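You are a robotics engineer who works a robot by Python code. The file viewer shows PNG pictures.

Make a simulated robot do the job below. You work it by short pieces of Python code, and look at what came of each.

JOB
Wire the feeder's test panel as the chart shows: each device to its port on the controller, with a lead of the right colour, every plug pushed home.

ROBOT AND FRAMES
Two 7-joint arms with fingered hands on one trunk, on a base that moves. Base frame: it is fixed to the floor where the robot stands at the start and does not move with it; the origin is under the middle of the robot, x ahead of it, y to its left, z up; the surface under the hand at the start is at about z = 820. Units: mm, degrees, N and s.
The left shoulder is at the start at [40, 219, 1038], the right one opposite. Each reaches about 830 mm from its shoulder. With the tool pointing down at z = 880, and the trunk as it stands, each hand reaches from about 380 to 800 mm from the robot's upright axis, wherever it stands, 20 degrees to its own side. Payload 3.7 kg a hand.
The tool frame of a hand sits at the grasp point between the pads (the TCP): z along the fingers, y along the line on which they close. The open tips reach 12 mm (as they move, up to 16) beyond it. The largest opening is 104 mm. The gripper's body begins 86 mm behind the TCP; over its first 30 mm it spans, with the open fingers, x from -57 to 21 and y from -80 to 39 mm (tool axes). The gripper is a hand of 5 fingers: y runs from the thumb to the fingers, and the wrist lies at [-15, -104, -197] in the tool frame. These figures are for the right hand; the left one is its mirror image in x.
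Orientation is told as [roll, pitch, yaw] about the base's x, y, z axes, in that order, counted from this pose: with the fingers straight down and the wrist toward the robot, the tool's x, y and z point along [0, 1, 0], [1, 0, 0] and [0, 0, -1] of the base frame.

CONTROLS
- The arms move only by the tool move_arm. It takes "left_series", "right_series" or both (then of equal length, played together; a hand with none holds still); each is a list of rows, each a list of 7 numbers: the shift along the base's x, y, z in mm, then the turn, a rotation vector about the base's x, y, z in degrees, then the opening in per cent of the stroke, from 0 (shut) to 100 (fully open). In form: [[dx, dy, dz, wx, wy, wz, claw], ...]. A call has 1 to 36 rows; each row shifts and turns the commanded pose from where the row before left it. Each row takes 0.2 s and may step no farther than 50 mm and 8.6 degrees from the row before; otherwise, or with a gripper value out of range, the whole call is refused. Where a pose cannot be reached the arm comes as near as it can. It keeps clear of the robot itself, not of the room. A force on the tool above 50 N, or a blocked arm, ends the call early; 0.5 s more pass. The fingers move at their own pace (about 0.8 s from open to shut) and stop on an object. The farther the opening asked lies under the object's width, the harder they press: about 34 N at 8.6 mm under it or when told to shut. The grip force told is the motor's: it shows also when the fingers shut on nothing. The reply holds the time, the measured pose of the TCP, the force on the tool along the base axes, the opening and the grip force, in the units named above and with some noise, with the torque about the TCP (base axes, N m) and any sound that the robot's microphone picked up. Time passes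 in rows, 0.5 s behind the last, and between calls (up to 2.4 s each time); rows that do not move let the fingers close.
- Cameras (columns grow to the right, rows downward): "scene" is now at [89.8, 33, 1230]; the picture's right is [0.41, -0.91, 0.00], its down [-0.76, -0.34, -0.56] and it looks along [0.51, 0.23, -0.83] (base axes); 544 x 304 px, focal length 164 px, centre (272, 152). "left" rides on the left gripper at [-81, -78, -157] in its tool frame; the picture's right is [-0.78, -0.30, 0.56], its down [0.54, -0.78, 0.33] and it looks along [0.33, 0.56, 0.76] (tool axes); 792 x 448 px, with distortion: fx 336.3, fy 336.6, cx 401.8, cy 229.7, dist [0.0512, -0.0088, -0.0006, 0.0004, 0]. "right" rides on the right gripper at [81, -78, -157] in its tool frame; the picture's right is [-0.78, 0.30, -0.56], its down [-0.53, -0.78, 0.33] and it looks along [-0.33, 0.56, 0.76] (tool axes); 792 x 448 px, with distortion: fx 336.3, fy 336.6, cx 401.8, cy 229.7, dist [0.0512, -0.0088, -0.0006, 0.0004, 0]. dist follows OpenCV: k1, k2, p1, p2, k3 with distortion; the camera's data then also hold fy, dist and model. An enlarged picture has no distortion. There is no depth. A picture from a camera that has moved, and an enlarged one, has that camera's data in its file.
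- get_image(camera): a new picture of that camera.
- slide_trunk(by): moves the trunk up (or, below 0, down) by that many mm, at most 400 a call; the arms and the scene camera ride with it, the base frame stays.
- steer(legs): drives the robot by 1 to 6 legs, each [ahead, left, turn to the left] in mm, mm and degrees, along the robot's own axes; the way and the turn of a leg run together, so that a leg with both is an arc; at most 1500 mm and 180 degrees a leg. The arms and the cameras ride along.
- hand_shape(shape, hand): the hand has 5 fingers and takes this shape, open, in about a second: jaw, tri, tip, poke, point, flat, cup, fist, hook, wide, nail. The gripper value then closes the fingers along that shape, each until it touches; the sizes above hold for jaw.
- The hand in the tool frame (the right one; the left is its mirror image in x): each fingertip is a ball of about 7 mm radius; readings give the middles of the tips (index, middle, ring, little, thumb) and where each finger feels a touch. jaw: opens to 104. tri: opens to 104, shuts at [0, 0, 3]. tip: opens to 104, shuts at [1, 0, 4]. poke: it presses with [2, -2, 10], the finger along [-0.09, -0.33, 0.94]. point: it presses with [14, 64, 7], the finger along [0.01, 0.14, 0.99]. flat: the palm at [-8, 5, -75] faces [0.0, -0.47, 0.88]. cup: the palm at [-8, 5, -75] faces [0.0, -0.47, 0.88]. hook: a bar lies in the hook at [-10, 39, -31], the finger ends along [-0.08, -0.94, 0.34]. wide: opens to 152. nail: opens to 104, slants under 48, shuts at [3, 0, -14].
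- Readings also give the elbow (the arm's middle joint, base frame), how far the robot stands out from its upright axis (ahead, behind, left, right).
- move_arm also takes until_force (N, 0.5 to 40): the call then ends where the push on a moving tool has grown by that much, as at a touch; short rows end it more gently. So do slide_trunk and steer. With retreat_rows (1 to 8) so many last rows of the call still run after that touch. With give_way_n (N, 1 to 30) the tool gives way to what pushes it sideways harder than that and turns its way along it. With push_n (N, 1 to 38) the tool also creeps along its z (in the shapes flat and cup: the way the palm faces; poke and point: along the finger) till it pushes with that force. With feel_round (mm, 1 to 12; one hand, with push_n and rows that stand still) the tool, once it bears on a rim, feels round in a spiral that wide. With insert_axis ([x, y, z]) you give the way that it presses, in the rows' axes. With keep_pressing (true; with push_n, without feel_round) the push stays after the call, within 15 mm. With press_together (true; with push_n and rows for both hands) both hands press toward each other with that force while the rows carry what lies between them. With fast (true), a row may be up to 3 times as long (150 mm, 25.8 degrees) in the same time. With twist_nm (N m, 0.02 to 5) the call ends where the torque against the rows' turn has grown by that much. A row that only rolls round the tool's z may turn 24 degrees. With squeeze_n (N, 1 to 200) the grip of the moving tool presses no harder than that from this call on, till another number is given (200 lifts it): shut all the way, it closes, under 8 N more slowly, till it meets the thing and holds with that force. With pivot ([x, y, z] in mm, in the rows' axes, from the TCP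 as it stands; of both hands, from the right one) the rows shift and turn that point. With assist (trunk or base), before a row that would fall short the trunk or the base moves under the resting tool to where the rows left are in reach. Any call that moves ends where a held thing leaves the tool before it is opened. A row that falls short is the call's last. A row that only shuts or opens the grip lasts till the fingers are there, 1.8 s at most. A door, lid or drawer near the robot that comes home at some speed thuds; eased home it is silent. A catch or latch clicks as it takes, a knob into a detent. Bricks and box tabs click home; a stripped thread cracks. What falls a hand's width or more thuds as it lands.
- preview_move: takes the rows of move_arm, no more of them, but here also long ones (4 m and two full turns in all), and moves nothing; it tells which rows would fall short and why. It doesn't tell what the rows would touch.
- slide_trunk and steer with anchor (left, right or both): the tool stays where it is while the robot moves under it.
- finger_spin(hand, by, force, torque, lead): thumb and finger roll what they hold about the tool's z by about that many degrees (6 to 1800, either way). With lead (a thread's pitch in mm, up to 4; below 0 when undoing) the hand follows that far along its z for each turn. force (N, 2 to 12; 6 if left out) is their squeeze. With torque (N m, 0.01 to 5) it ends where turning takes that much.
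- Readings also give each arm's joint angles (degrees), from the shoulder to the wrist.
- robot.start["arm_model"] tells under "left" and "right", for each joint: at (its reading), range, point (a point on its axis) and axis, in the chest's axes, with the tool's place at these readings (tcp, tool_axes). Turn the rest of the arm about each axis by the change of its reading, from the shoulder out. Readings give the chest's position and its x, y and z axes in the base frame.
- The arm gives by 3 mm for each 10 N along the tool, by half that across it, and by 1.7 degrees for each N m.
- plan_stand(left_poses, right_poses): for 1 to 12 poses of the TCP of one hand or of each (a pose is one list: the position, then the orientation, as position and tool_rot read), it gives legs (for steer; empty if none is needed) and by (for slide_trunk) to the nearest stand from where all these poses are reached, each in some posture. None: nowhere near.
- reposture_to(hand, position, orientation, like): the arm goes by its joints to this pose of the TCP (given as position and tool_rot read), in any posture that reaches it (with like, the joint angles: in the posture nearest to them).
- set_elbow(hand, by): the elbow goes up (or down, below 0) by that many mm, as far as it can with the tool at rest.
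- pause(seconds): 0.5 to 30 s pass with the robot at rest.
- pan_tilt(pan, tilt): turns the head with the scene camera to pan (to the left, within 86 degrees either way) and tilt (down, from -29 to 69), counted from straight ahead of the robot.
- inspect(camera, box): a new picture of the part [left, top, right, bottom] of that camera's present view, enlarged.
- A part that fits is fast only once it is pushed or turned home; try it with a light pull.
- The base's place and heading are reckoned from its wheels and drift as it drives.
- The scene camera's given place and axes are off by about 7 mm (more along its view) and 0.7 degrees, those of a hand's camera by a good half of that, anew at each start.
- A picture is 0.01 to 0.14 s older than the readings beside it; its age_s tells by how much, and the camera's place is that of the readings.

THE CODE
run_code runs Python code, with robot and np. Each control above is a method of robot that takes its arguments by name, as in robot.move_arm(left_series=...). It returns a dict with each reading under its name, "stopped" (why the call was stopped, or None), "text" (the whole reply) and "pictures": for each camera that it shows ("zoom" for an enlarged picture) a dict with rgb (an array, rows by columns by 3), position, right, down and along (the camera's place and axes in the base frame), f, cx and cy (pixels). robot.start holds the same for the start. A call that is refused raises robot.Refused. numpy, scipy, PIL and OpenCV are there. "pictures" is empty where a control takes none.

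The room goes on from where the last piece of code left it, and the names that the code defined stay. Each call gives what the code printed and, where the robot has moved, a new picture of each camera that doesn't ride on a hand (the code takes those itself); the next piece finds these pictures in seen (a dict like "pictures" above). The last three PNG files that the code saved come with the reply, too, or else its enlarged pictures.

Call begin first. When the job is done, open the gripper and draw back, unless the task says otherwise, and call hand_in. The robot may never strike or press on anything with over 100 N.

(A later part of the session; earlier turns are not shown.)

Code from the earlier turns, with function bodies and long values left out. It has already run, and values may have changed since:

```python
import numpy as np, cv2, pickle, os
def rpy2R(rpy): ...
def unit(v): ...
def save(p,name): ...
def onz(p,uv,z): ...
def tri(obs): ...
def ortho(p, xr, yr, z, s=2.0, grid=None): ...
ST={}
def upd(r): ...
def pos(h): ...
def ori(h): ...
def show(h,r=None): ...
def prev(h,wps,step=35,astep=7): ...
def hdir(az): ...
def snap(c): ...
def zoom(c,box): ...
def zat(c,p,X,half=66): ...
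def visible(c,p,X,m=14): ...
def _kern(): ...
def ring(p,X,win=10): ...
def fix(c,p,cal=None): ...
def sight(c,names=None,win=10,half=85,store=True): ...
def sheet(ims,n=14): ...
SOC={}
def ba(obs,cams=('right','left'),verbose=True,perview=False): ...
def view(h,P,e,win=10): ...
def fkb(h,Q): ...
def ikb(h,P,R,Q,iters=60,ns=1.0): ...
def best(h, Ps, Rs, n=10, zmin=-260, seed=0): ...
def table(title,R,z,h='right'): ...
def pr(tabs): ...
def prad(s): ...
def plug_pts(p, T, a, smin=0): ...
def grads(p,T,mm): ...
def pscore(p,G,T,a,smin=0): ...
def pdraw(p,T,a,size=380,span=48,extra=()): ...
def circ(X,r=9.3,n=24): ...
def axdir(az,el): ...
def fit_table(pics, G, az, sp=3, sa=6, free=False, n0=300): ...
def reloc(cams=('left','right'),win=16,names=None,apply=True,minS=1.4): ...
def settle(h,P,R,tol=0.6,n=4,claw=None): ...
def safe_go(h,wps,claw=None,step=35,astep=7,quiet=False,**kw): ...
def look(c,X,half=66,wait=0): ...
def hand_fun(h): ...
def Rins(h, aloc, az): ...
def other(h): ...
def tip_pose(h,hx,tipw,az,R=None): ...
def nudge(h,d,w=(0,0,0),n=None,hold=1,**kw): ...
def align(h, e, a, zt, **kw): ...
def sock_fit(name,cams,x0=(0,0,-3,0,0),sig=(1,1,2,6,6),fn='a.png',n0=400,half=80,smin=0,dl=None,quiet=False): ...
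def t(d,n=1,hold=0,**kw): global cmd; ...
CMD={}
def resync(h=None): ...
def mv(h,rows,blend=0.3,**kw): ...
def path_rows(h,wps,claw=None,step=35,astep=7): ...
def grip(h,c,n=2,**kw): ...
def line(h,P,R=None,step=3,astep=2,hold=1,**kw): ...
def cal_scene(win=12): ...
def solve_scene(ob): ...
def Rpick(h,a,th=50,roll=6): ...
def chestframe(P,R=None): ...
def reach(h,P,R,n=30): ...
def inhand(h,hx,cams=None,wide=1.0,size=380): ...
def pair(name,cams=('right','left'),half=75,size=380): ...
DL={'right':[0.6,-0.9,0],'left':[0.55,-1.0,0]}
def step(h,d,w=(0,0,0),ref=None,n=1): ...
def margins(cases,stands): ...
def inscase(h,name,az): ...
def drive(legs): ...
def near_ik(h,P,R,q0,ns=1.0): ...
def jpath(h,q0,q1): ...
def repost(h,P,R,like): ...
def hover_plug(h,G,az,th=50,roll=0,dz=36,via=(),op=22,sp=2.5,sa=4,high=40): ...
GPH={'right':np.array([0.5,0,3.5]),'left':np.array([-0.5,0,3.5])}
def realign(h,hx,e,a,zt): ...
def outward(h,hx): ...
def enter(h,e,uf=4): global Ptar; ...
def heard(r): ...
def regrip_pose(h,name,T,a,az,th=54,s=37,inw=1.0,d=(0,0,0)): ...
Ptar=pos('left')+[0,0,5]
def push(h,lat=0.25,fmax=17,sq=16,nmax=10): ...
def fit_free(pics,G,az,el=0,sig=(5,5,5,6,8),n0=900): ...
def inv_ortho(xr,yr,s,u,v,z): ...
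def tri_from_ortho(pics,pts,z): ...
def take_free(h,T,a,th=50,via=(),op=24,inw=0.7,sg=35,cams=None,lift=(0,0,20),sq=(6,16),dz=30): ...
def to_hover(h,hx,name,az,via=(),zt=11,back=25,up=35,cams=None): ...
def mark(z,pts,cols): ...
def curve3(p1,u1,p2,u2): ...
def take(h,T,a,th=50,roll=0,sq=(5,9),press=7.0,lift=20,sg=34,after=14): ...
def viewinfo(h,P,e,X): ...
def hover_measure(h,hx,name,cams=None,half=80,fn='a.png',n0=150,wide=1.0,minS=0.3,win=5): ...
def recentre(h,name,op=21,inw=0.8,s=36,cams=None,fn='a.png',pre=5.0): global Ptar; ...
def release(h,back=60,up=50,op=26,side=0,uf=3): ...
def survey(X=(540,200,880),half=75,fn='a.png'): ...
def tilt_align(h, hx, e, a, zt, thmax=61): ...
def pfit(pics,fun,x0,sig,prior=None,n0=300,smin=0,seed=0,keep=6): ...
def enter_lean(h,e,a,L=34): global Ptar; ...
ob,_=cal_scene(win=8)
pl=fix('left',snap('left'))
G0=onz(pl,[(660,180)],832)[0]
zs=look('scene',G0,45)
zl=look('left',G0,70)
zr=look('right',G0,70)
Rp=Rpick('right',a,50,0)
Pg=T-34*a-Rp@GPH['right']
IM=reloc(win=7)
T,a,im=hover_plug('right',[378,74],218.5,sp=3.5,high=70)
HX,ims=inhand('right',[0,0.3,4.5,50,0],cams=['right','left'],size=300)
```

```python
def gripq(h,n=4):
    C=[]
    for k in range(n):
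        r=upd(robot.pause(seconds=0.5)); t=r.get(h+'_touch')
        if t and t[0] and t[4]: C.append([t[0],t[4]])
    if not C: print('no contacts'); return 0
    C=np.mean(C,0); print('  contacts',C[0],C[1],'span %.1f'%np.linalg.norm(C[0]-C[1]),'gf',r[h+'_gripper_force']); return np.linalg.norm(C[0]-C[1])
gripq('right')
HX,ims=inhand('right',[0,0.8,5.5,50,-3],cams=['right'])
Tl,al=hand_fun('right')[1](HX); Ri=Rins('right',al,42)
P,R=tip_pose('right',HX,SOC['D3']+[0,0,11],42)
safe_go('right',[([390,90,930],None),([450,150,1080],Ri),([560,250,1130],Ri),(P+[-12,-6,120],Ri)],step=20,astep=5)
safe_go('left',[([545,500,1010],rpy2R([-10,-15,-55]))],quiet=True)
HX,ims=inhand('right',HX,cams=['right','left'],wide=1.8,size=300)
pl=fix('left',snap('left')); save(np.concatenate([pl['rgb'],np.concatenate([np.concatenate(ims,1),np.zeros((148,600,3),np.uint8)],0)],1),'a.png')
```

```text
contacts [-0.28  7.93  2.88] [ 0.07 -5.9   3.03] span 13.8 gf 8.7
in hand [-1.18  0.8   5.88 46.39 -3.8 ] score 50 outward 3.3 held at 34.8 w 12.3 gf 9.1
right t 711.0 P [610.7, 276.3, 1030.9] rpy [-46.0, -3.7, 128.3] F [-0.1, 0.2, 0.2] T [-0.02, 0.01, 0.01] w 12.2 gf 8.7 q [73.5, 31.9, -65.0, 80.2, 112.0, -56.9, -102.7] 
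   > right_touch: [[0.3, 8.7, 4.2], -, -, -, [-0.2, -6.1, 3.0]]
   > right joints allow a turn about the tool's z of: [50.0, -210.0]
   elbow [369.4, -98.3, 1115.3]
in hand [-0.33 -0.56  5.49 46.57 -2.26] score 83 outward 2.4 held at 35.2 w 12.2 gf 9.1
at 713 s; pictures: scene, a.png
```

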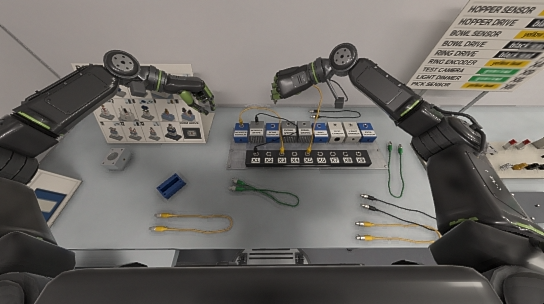

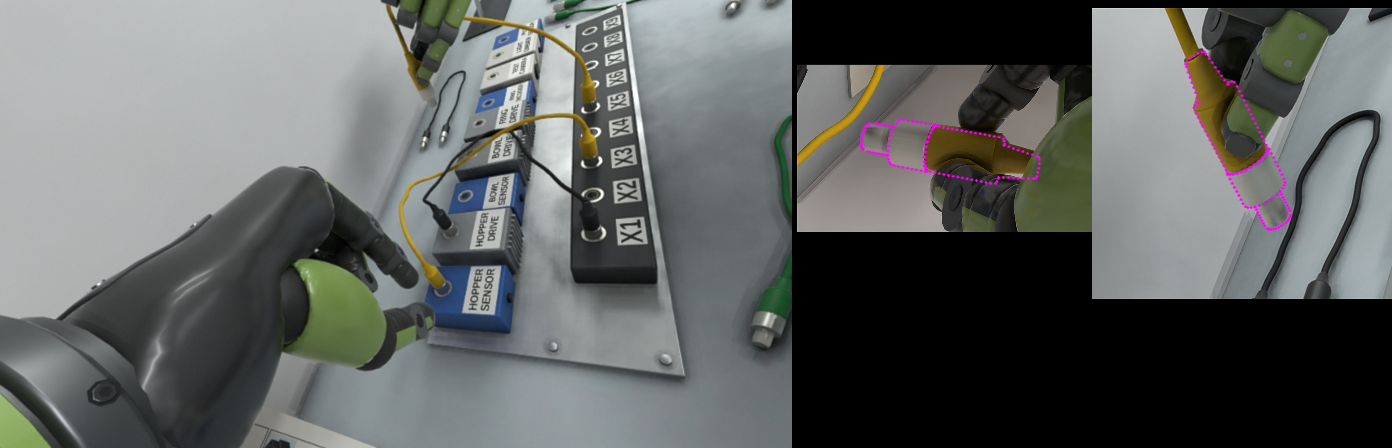

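```python
def descend_hover(h,hx,name,az,pre=(-10,0,22),zt=11):
    P,R=tip_pose(h,hx,SOC[name]+[0,0,zt],az)
    r=line(h,P+pre,R,step=6,hold=0,until_force=4)
    if r['stopped']: show(h,r); raise RuntimeError('touch on the way down')
    r=line(h,P,R,step=4,hold=1); print('  F',r[h+'_wrist_force'])
    hx,e,a=hover_measure(h,hx,name,wide=1.4); print('  outward %.1f held at %.1f'%outward(h,hx),'w',ST[h+'_grip_width'],'gf',ST[h+'_gripper_force'],'q',ST[h+'_joint angles'])
    return hx,e,a
HX,e,a=descend_hover('right',HX,'D3',42,pre=(-14,0,14))
```

```text
F [-0.3, 0.9, 0.2]
  ring right 3.90 [-0.73  2.33]  ring left 4.65 [-0.32  2.42]
  hx [-1.32  1.66  5.33 46.48 -4.16] score 88 tip-socket [ 1.16 -0.66 10.18] axis [ 0.02 -0.02 -1.  ]
  outward 3.1 held at 34.2 w 12.2 gf 9.2 q [62.5, 26.6, -65.4, 69.9, 111.2, -53.5, -119.1]
at 720 s; pictures: scene, a.png
```

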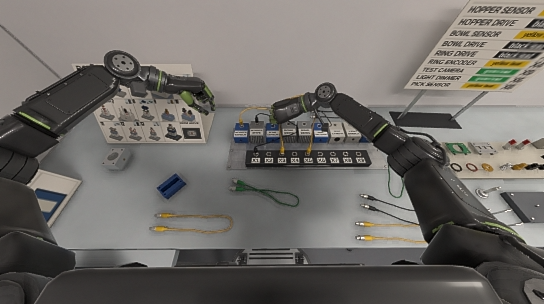

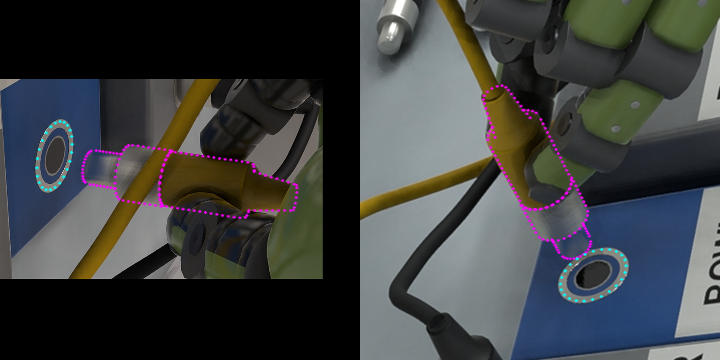

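```python
def finish(h,name,e,a,rel=None):
    if np.hypot(a[0],a[1])>0.09: enter_lean(h,e,a)
    else:
        grip(h,0,n=1,squeeze_n=11); d=enter(h,e)
        if d>-2.4: print('NOT ENTERED?'); sock_fit(name,[h,other(h)],x0=(0,0,-1,0,0),sig=(1.5,1.5,2,4,4),dl=DL); return False
    recentre(h,name)
    ok=push(h)
    if ok and rel is not None: release(h,**rel)
    return ok
def check(name,h='right'):
    upd(robot.pause(seconds=0.6)); ims=pair(name,(h,other(h)),half=50,size=300)
    pl=snap(other(h)); save(np.concatenate([pl['rgb'],np.concatenate([np.concatenate(ims,1),np.zeros((148,600,3),np.uint8)],0)],1),'b.png')
ok=finish('right','D3',e,a,rel=dict(back=60,up=50,side=10))
check('D3')
```

```text
above [-0.74  1.44  3.88] 12.8
  entered [-0.14  0.14 -5.12] stopped True [0.2, -0.2, -0.1] 12.6 5.0
  pre-push 5.3 N at -5.6
  tip-socket [ 0.57 -0.55 -5.72] lean x,y [-1.05  1.39] score 91
  regrip shift f 3.7 y -1.9 z 1.5
  closed 9.0 15.7 [[0.5, 5.6, 3.6], None, None, None, [0.0, -8.1, 2.4]] [-0.83, 0.73, 0.7]
  push -4.1:3.1(0.8,-0.4) -5.3:5.8(0.7,-0.3) -4.9:8.4(1.6,-0.8) -6.4:10.9(1.6,-0.6) -7.9:12.9(2.4,-0.3) -8.2:14.8(2.3,-0.9) -9.1:16.6(3.8,-0.6) -8.7:17.7(4.0,-1.3) | w 10.1
at 742 s; pictures: scene, a.png, b.png
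```

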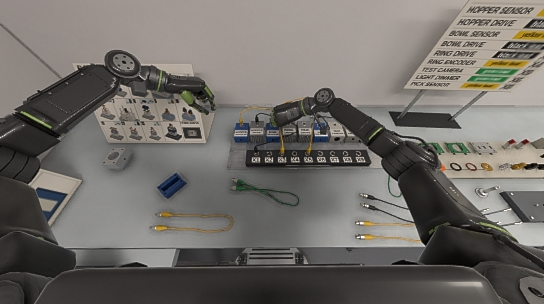

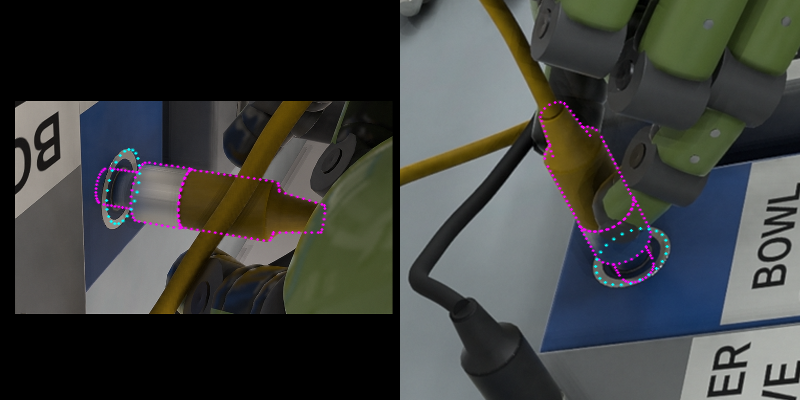

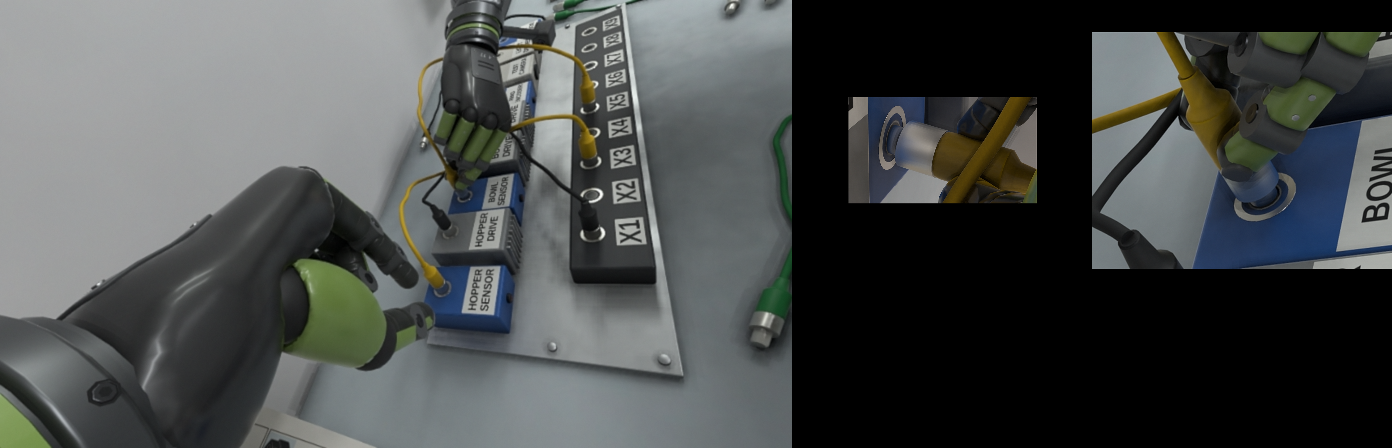

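```python
r=upd(robot.pause(seconds=1.0)); show('right',r); print(r['right_fingertips'],r['right_mean force'])
F=np.array(r['right_mean force']); Tq=np.array(r['right_torque']); print('line of action (mm from TCP)',np.cross(F,Tq)/(F@F)*1000)
z1=look('right',SOC['D3']+[0,-20,20],130); z2=look('left',SOC['D3']+[0,-20,25],70)
save(np.concatenate([mark(z1,[],[]),mark(z2,[],[])],1),'a.png')
step('right',np.r_[(pos('right')-CMD['right'][0])[:2],12],n=3)
```

```text
right t 743.0 P [626.0, 283.6, 893.5] rpy [-47.4, -2.7, 130.1] F [-3.4, 2.4, 17.7] T [0.11, 0.07, -0.01] w 10.1 gf 15.9 q [60.1, 24.8, -63.6, 65.7, 111.7, -54.1, -124.0] 
   > right_touch: [[2.1, 7.6, 4.2], -, -, -, [-2.4, -5.7, 1.4]]
[[1.8, 12.3, 4.0], [-8.0, -2.3, -58.7], [-24.8, -4.4, -64.8], [-36.3, -5.2, -71.0], [-1.9, -11.2, 1.7]] [-3.45, 2.17, 17.66]
line of action (mm from TCP) [-3.83  5.81 -1.46]
d [-1.39  1.42 12.  ] -> [ 1.2 -2.6 -8.4] F [-1.48, 1.87, 3.35] w 10.1 gf 15.9 [1.8, 12.3, 4.0] [-1.0, -11.2, 2.0]
at 744 s; pictures: scene, a.png
```

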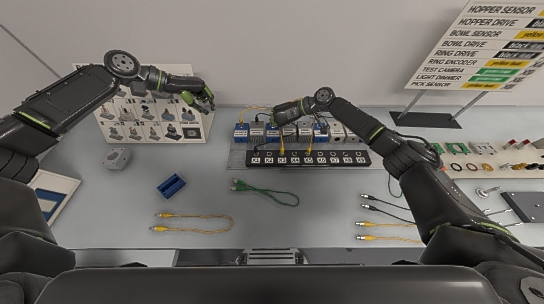

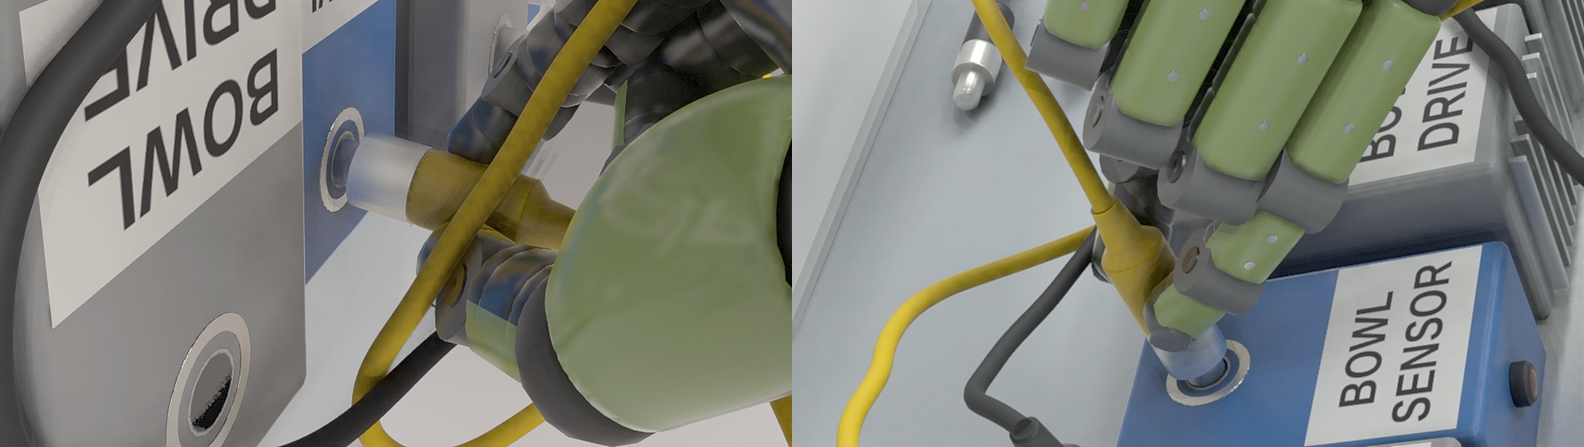

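```python
T,a=sock_fit('D3',['right','left'],x0=(0,0,-6,0,-2),sig=(0.6,0.6,1.5,4,4),smin=6,n0=300)
```

```text
ring right 1.88 [-0.43  2.24  0.  ]
  ring left 1.64 [-0.33  2.29  0.  ]
  tip-socket [ 0.07  0.36 -6.3 ] lean x,y [ 3.   -4.35] score 84
at 744 s; pictures: a.png
```

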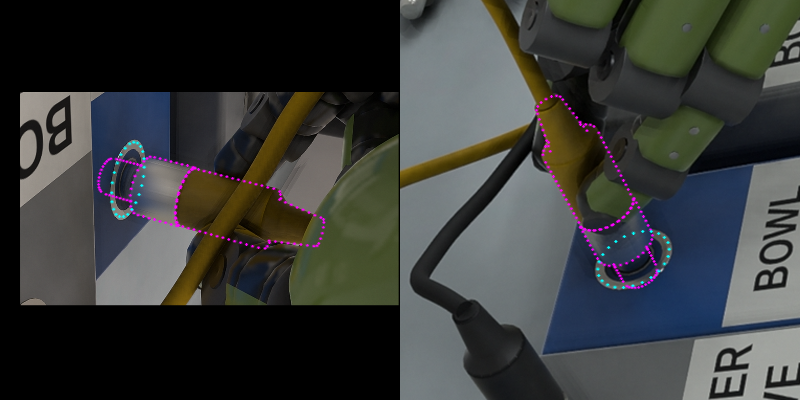

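```python
def push(h,lat=0.12,fmax=19,sq=16,nmax=11,gain=0.5):
    grip(h,0,n=1,squeeze_n=sq)
    y=ori(h)[:,1].copy(); y[2]=0; y=unit(y); f=ori(h)[:,2].copy(); f[2]=0; f=unit(f); log=[]; F=np.zeros(3)
    for k in range(nmax):
        give=gain*((F@y-0.05*F[2])*y+(F@f)*f)
        r=nudge(h,np.array([0,0,-2.2])-lat*2.2*y*(k>0)+give,n=1,hold=2,blend=0); F=np.array(r[h+'_mean force']); z=(pos(h)-Ptar)[2]
        log.append('%.1f:%.1f(%.1f,%.1f)'%(z,F[2],F@y,F@f))
        sn=any('snap' in l or 'click' in l for l in heard(r))
        if heard(r): log.append(str(heard(r)))
        if sn or F[2]>fmax or r['stopped'] or z<-17: break
    print('  push',' '.join(log),'| w',r[h+'_grip_width'],r['stopped'] or '')
    return sn
step('right',[-1.8,2.5,1.5],n=2)
ok=push('right')
if ok: release('right',back=60,up=50,side=10)
check('D3')
```

```text
d [-1.8  2.5  1.5] -> [ 0.3  0.1 -6.8] F [-0.84, 0.08, 1.73] w 9.9 gf 16.0 [0.9, 10.5, 4.0] [-1.0, -11.2, 2.0] 
  push -7.9:3.9(-0.2,-0.3) -9.3:7.3(0.5,-0.5) -9.6:9.4(0.8,-0.6) -8.5:10.9(1.2,-0.6) -12.7:9.3(1.8,-0.8) ['heard: snap'] | w 9.9 
  seat force [-2.02, 0.52, 8.68] unloaded [-0.89, -0.6, 0.04] 
  clear [-0.1, 0.0, 0.4]
at 758 s; pictures: scene, b.png
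```

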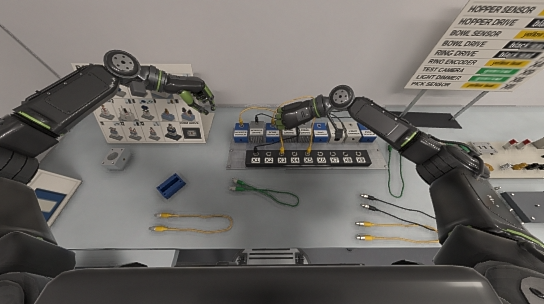

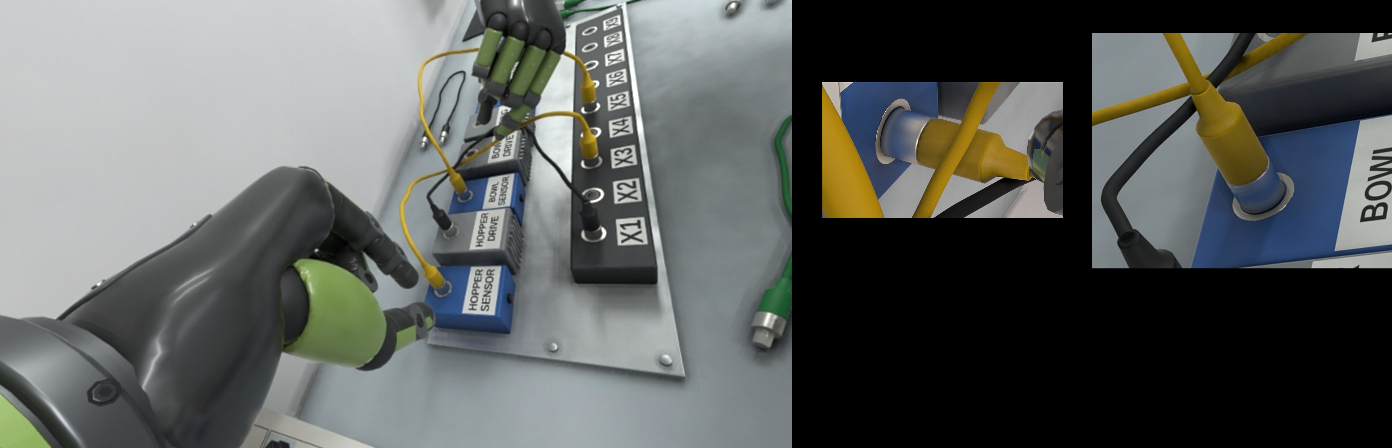

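```python
r=line('right',CMD['right'][0]+[-15,0,130],step=5,hold=0,until_force=3); print(r['stopped'],r['right_wrist_force'])
if not r['stopped']:
    safe_go('right',[([520,60,1090],None),([500,-20,1070],rpy2R([25,-10,40]))],quiet=True); print(ST['right_joint angles'])
pl,pr_,zs=survey((560,150,890),80)
```

```text
None [-0.2, 0.7, 0.6]
[67.2, 80.1, -57.2, 98.9, 125.0, -62.5, -16.8]
at 769 s; pictures: scene, a.png, b.png
```

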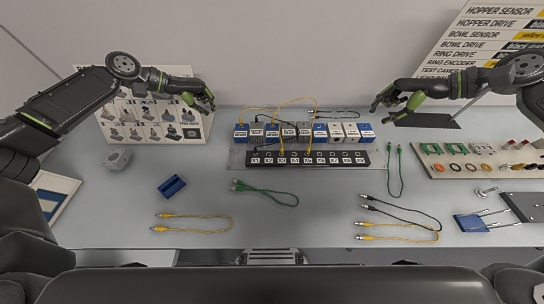

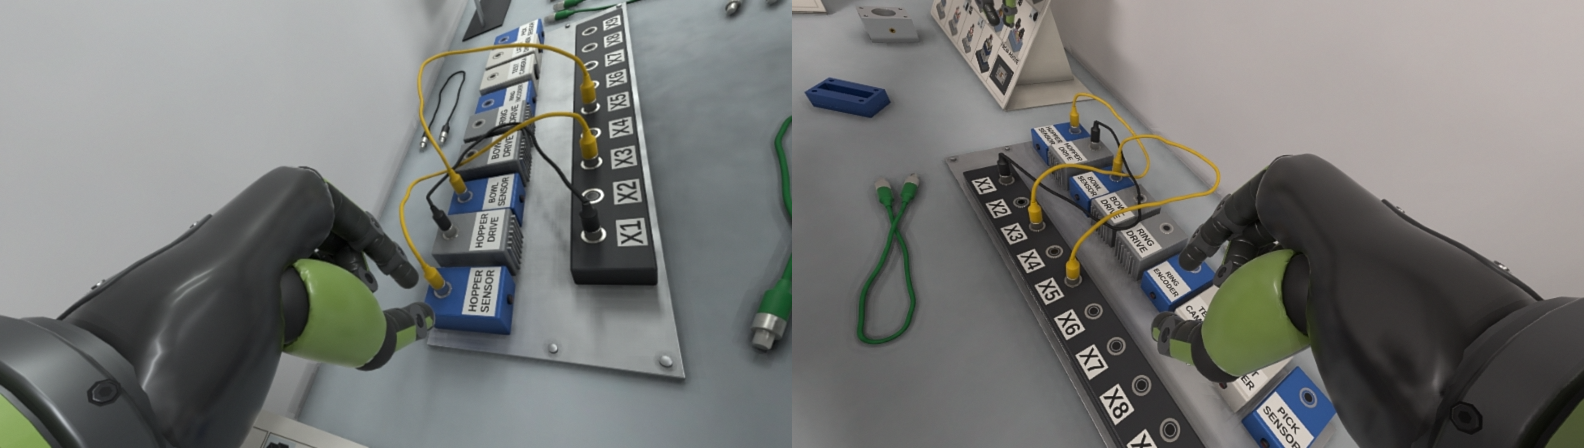

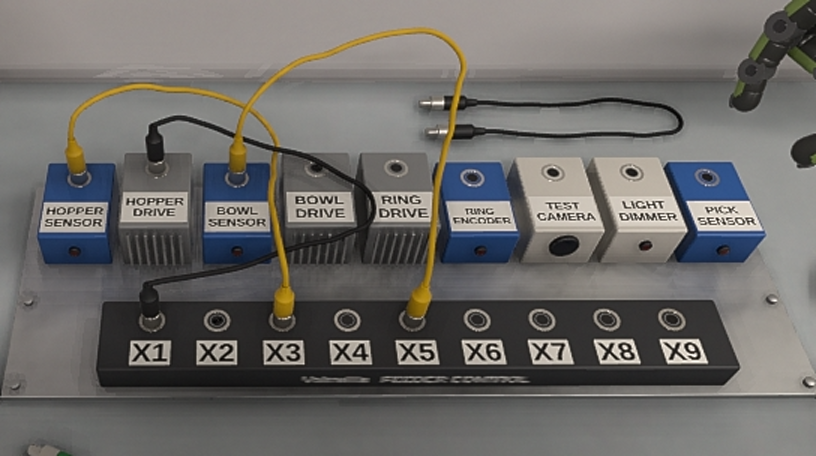

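```python
zs=look('scene',[740,80,827],45)
T,a,x,s=fit_table([zs,look('left',[740,80,827],50)],[738,82],95,sp=4); print(x,s)
Rp=Rpick('right',a,50,0)
print(prev('right',[([680,40,1000],Rp),([737,80,831],Rp),([720,50,950],Rp),([660,10,1370],Rp),([350,100,1370],Rp)])['text'].split('\n')[0])
T,a,im=hover_plug('right',x[:2],x[2],sp=3,via=[([680,40,1000],Rp)])
save(np.concatenate([im,cv2.resize(look('scene',[690,30,880],70)['rgb'],(680,380))],1),'a.png')
```

```text
[736.    84.62  95.99] 107.7294238946591
every row is in reach
plug [737.1   81.54  96.7 ] score 58 q [63.1, 35.2, -66.5, 45.9, 111.1, -40.9, -1.9] elbow [344.6, -115.4, 1069.7]
at 773 s; pictures: scene, a.png
```

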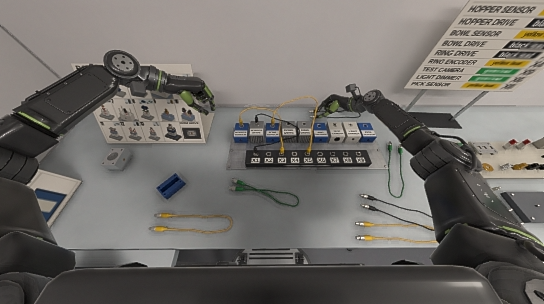

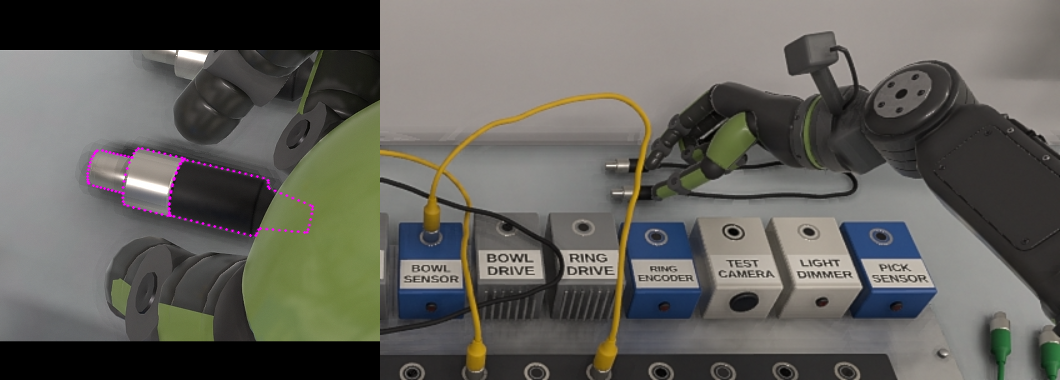

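```python
print(ST['right_grip_width'])
if ST['right_grip_width']>25: grip('right',22)
ok=take('right',T,a,after=20)
gripq('right')
HX,ims=inhand('right',[0,0.3,5,50,0],cams=['right'],size=300)
save(np.concatenate(ims,1),'a.png')
```

```text
20.3
touch at [737.5  77.5 833.3] rel [-0.02 -0.44  2.44] True rot err [-0.33  0.26  0.1 ]
pressed [-0.12 -0.04  0.24] F 7.2 [None, None, None, None, [-4.7, -21.5, 12.1]]
closed 5 6.2 5.0 [[-0.8, 8.7, 6.9], None, None, None, [0.5, -11.3, 4.9]] [-0.46, -1.04, 6.58]
closed 9 5.9 9.1 [[-0.5, 6.8, 6.8], None, None, None, [0.5, -8.9, 4.8]] [0.1, -0.59, 6.48]
lifted 5.1 4.4 [1.3, 10.6, 5.8] [2.4, -13.8, 2.6] 
firm 6.4 8.6 [[1.2, 5.2, 5.0], None, None, None, [1.7, -8.0, 4.3]]
  contacts [0.9  5.87 4.35] [ 0.87 -8.1   3.92] span 14.0 gf 8.5
in hand [-2.28  0.29  5.68 50.66 -1.19] score 44 outward 3.9 held at 32.7 w 6.4 gf 9.1
at 788 s; pictures: scene, a.png
```

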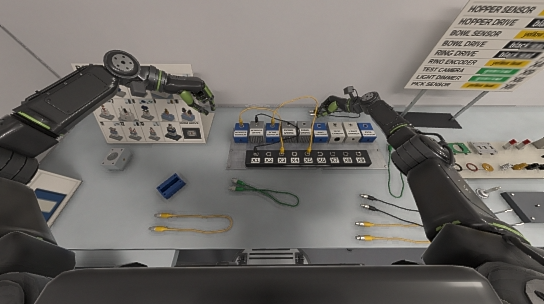

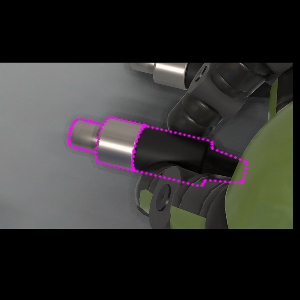

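```python
safe_go('left',[([470,470,1020],rpy2R([-15,-5,-55]))],quiet=True)
safe_go('right',[([725,55,950],None),([690,20,1150],None),([660,20,1370],None)],step=26,quiet=True)
upd(robot.pause(seconds=0.5))
safe_go('right',[([500,60,1370],None),([350,140,1370],None)],step=15,quiet=True)
upd(robot.pause(seconds=2.5)); print(ST['right_grip_width'],ST['right_gripper_force'])
pl=fix('left',snap('left')); ps=fix('scene',snap('scene'))
save(np.concatenate([pl['rgb'],cv2.resize(ps['rgb'],(802,448))],1),'a.png')
```

```text
4.3 8.8
at 805 s; pictures: scene, a.png
```

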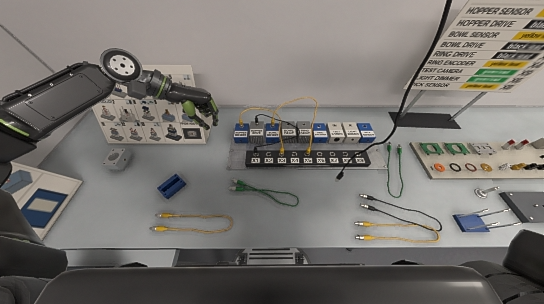

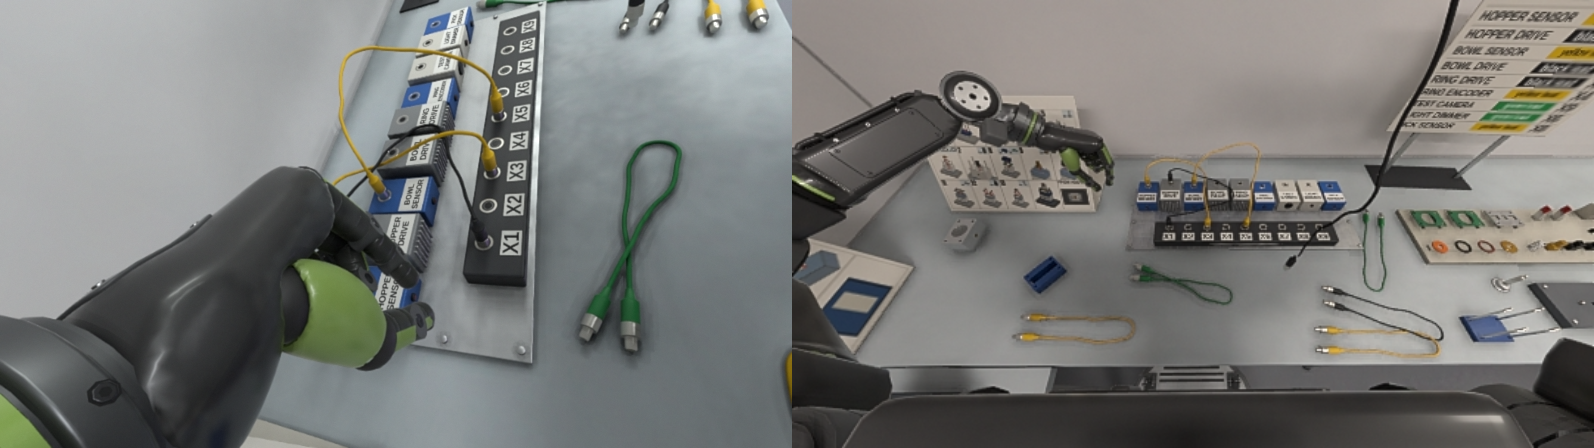

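```python
Xh,e_=tri([(pl,(623,33)),(ps,(335,184))]); print(Xh,e_)
off=pos('right')-Xh; P1=np.array([355,125,822])+off; print(P1)
Tl,al=hand_fun('right')[1](HX); Ri=Rins('right',al,8)
P,R=tip_pose('right',HX,SOC['X2']+[0,0,11],8)
W=[(P1+[0,0,25],None),(P1+[0,0,-3],None),(P1+[0,-50,-35],None),(P1+[20,-130,-150],None),([430,160,1020],Ri),(P+[-40,0,40],Ri),(P,Ri)]
print(prev('right',W)['text'].split('\n')[0])
```

```text
[362.55  64.55 891.45] [0.18 0.18]
[ 341.05  201.05 1300.35]
right hand would fall short: row 16, 18, 20, 22, 24, 26, 28 (row 16: joint 4 at its end (1 is at the shoulder); short by 5.0 mm and 3.0 degrees; another posture of the arm reaches the last pose; with assist the robot looks for a place from which the rows are in reach)
at 808 s; pictures: scene
```

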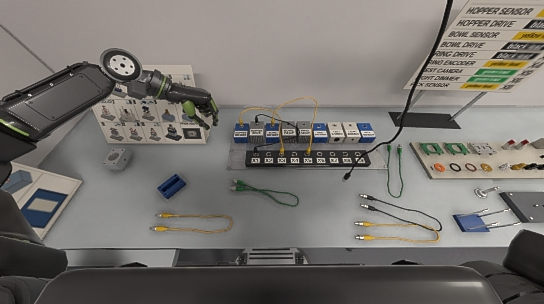

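```python
drive([[-90,0,0]])
safe_go('left',[([470,470,1020],rpy2R([-15,-5,-55]))],quiet=True)
IM=reloc(cams=('left',),win=7)
P,R=tip_pose('right',HX,SOC['X2']+[0,0,11],8)
W=[(P1+[0,0,25],None),(P1+[0,0,-3],None),(P1+[0,-50,-35],None),(P1+[20,-130,-150],None),([430,160,1020],Ri),(P+[-40,0,40],Ri),(P,Ri)]
print(prev('right',W)['text'].split('\n')[0])
safe_go('right',W[:1],step=10,quiet=True); upd(robot.pause(seconds=1.5))
safe_go('right',W[1:2],step=10,quiet=True)
safe_go('right',W[2:4],step=16,quiet=True)
safe_go('right',W[4:6],step=20,astep=5)
HX,ims=inhand('right',HX,cams=['right','left'],wide=2.0,size=300)
pl=fix('left',snap('left')); save(np.concatenate([pl['rgb'],np.concatenate([np.concatenate(ims,1),np.zeros((148,600,3),np.uint8)],0)],1),'a.png')
```

```text
drive None [-61.8, 238.0, 5.0] []
left [-1.14  0.85  0.  ] 15
reloc [-1.14  0.96 -0.11] n 15 res 0.44631212979612145
every row is in reach
right t 844.1 P [441.0, 291.0, 942.4] rpy [-50.6, -1.5, 97.0] F [1.0, -0.8, -0.1] T [-0.02, 0.0, -0.02] w 4.4 gf 8.2 q [66.3, 35.9, -84.4, 115.9, 26.3, -42.9, -11.3] 
   > right_touch: [[1.0, 5.4, 4.2], -, -, -, [1.9, -7.7, 4.3]]
   > right joints allow a turn about the tool's z of: [110.0, -190.0]
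   elbow [260.6, -123.8, 1081.6]
in hand [ 1.1  -1.25  6.15 62.56  1.91] score 97 outward 3.0 held at 33.7 w 4.5 gf 9.0
at 845 s; pictures: scene, a.png
```

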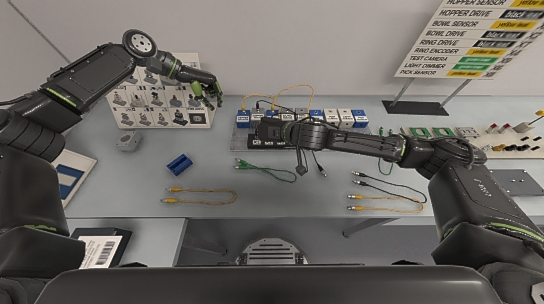

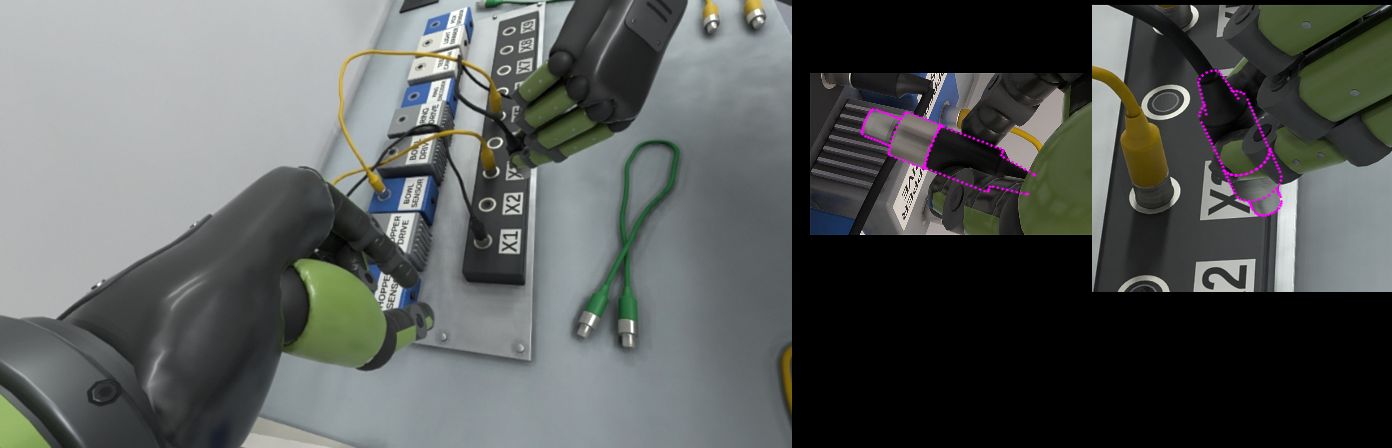

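```python
hx=HX.copy(); hx[3]=min(hx[3],61)
P,R=tip_pose('right',hx,SOC['X2']+[0,0,11],6)
r=line('right',P+[-20,0,10],R,step=6,hold=0,until_force=4); print(r['stopped'])
r=line('right',P,R,step=4,hold=1,until_force=4); print(r['stopped'],r['right_wrist_force'])
HX,e,a=hover_measure('right',HX,'X2',wide=1.5); print('  outward %.1f held at %.1f'%outward('right',HX))
```

```text
None
None [-0.5, 0.4, -0.2]
  ring right 3.91 [0.78 1.46]  ring left 4.67 [0.56 1.6 ]
  hx [-0.11 -1.47  7.29 62.09  1.68] score 87 tip-socket [ 0.15 -1.9  11.25] axis [-0.02 -0.   -1.  ]
  outward 4.2 held at 33.7
at 849 s; pictures: scene, a.png
```

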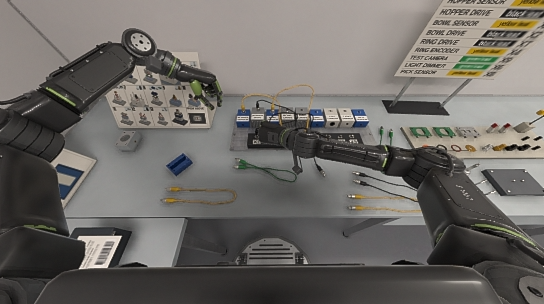

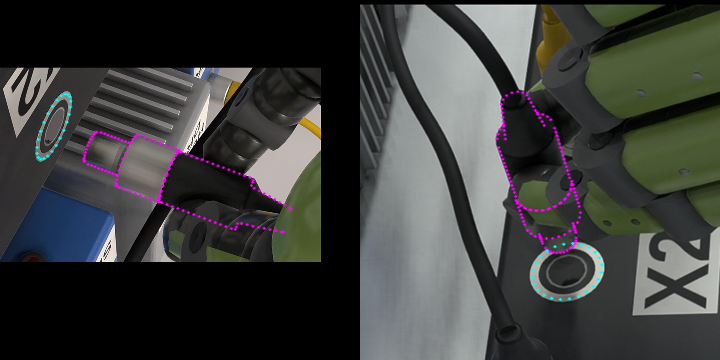

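```python
ok=finish('right','X2',e,a,rel=dict(back=70,up=40,op=23))
check('X2')
```

```text
above [ 0.75 -0.4   3.35] 3.8
  entered [-0.15  0.8  -3.05] stopped True [-0.1, 0.8, 0.7] 2.9 5.0
  pre-push 5.0 N at -6.3
  tip-socket [-0.73  0.63 -5.11] lean x,y [ 0.22 -1.13] score 78
  regrip shift f 3.0 y -0.6 z 0.6
  closed 7.9 16.4 [[2.5, 6.9, 4.1], None, None, None, [0.8, -7.0, 2.3]] [0.29, 0.45, 0.67]
  push -7.7:3.2(-0.0,0.6) -8.1:6.4(0.9,0.6) -9.2:8.3(1.1,0.7) -9.1:10.8(1.1,0.1) -10.1:13.3(0.6,0.3) -14.6:11.7(-0.4,0.2) ['heard: snap'] | w 7.1 
  seat force [-0.35, -1.05, 13.45] unloaded [-0.83, -4.16, 5.29] 
  clear [0.0, 0.1, -0.2]
at 878 s; pictures: scene, a.png, b.png
```

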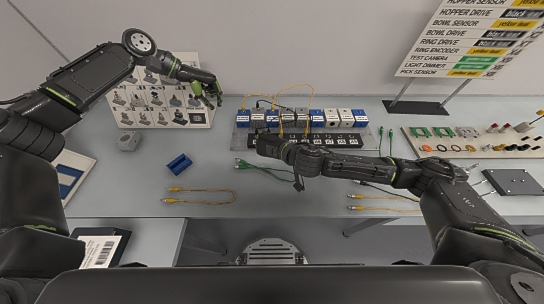

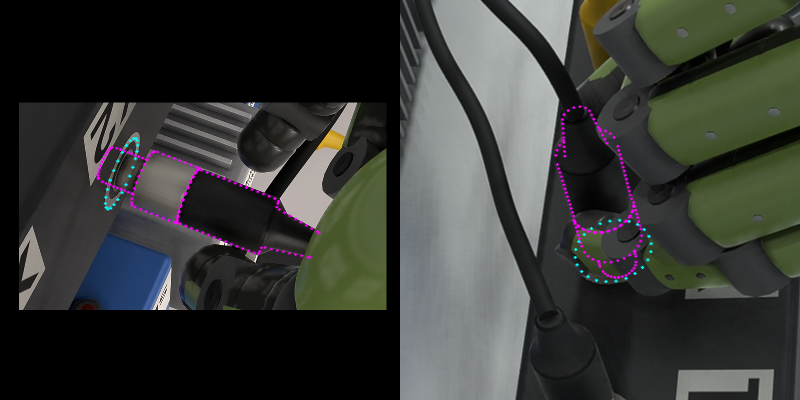

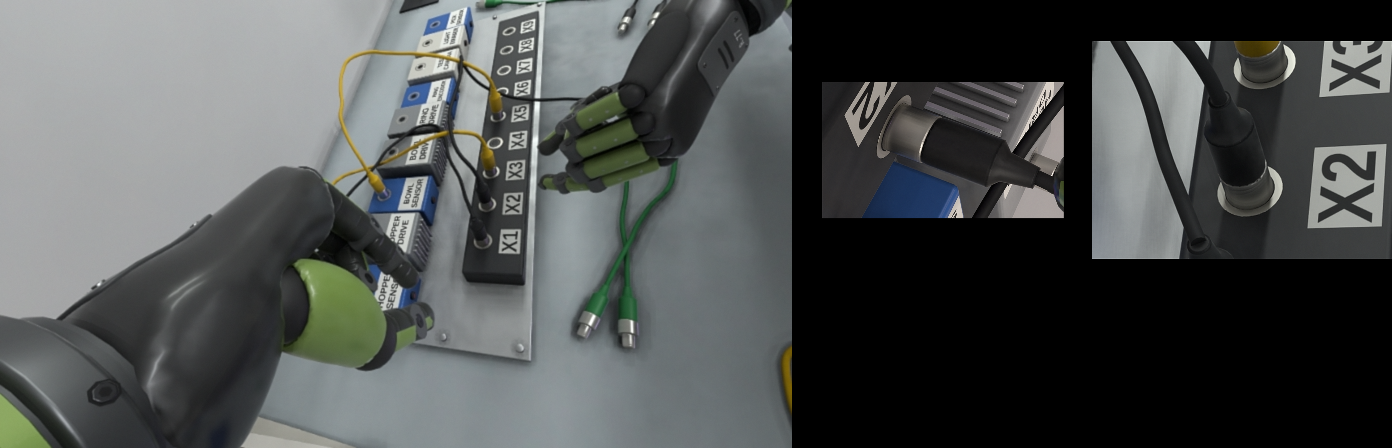

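```python
safe_go('right',[(pos('right')+[-10,-10,70],None),([430,20,1070],rpy2R([25,-10,45]))],quiet=True); print(ST['right_joint angles'])
pl,pr_,zs=survey((520,170,880),75)
```

```text
[71.0, 70.8, -59.5, 96.4, 121.2, -64.0, -14.5]
at 883 s; pictures: scene, a.png, b.png
```

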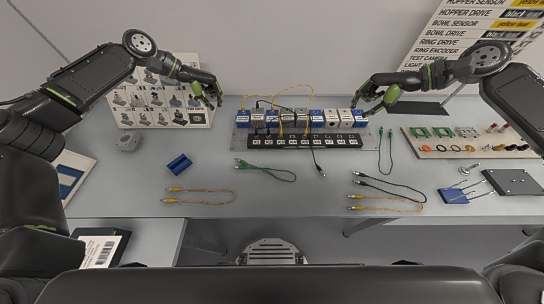

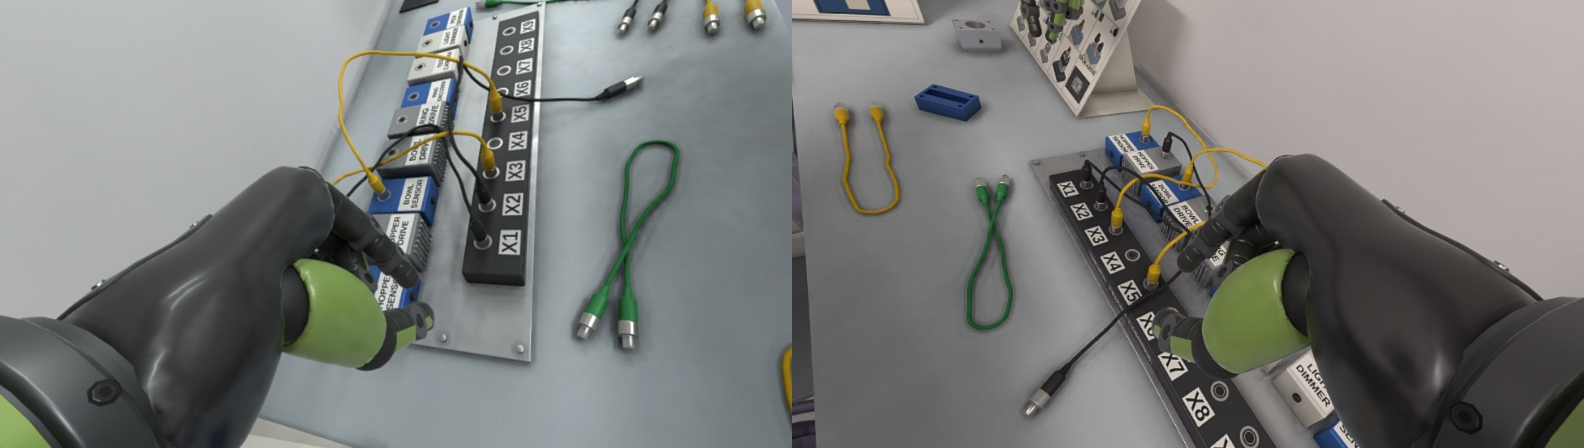

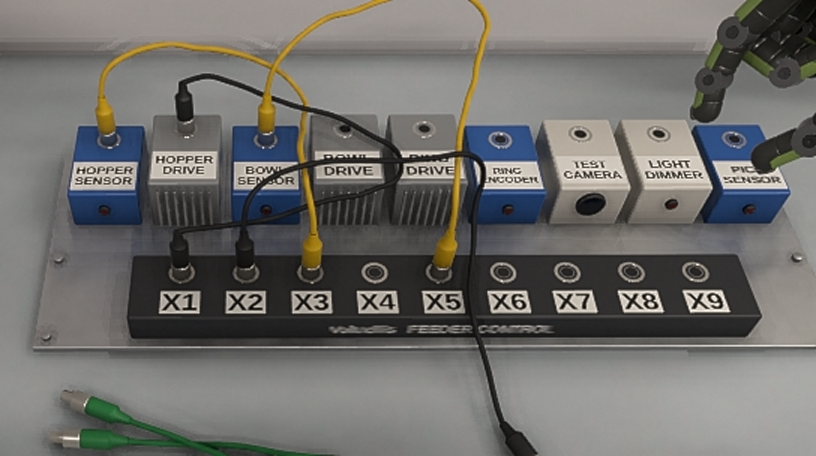

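```python
safe_go('left',[([450,480,1020],rpy2R([-10,-15,-55]))],quiet=True)
drive([[90,0,0]])
safe_go('right',[([600,90,1060],rpy2R([20,-5,45]))],quiet=True)
IM=reloc(win=7)
S=SOC['D4']; zr=look('right',S,75); zl=look('left',S,60); zs=look('scene',S,45)
ims=[]
for z in (zr,zl,zs):
    im=ortho(z,(S[0]-60,S[0]+45),(S[1]-75,S[1]+50),S[2]+2,3.6,20); ims.append(im)
save(np.concatenate(ims,1),'a.png'); print(S,zr['position'],zl['position'])
```

```text
drive None [29.7, 247.6, 4.9] []
left [-1.24  3.16  0.  ] 17
right [0.61 1.24 0.  ] 13
reloc [-0.86  2.85  0.05] n 17 res 1.603372600986798
[629.36 223.38 877.08] [ 526.7    37.24 1223.58] [ 428.95  553.56 1166.66]
at 888 s; pictures: scene, a.png
```

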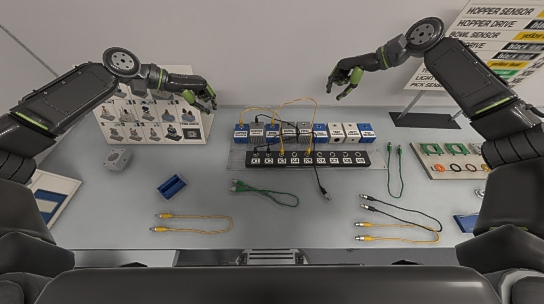

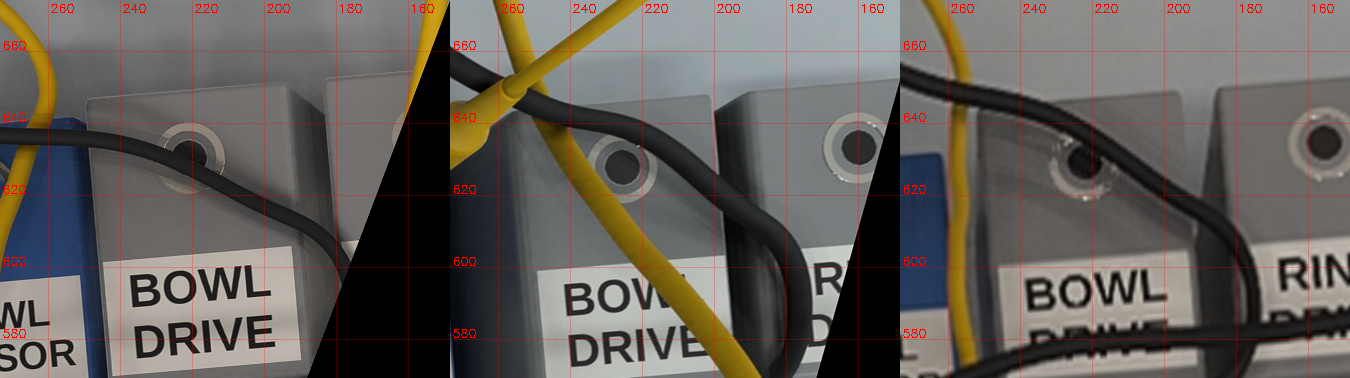

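```python
Rv=rpy2R([10,0,85])
safe_go('right',[([606,205,1050],Rv)],claw=3,quiet=True)
r=line('right',[605,212,893],Rv,step=5,hold=0,until_force=3); print(r['stopped'],pos('right'))
if not r['stopped']:
    r=line('right',[676,220,893],step=4,hold=1,until_force=3); print(r['stopped'],pos('right'),r['right_wrist_force'])
    r=line('right',[640,210,895],step=5,hold=0,until_force=3); r=line('right',[615,205,930],step=5,hold=0,until_force=3)
    r=line('right',[600,190,1040],step=5,hold=0,until_force=3); print(r['stopped'])
    safe_go('right',[([600,90,1060],rpy2R([20,-5,45]))],quiet=True)
upd(robot.pause(seconds=0.5))
def orthos(name,cams=('right','left','scene'),dz=2):
    S=SOC[name]; return [ortho(look(c,S,{'right':75,'left':60,'scene':45}[c]),(S[0]-55,S[0]+50),(S[1]-70,S[1]+55),S[2]+dz,3.2,20) for c in cams]
save(np.concatenate(orthos('D4'),1),'a.png')
```

```text
None [605.2 211.  893.8]
None [650.9 216.6 893.7] [-0.3, -0.8, -0.3]
None
at 911 s; pictures: scene, a.png
```

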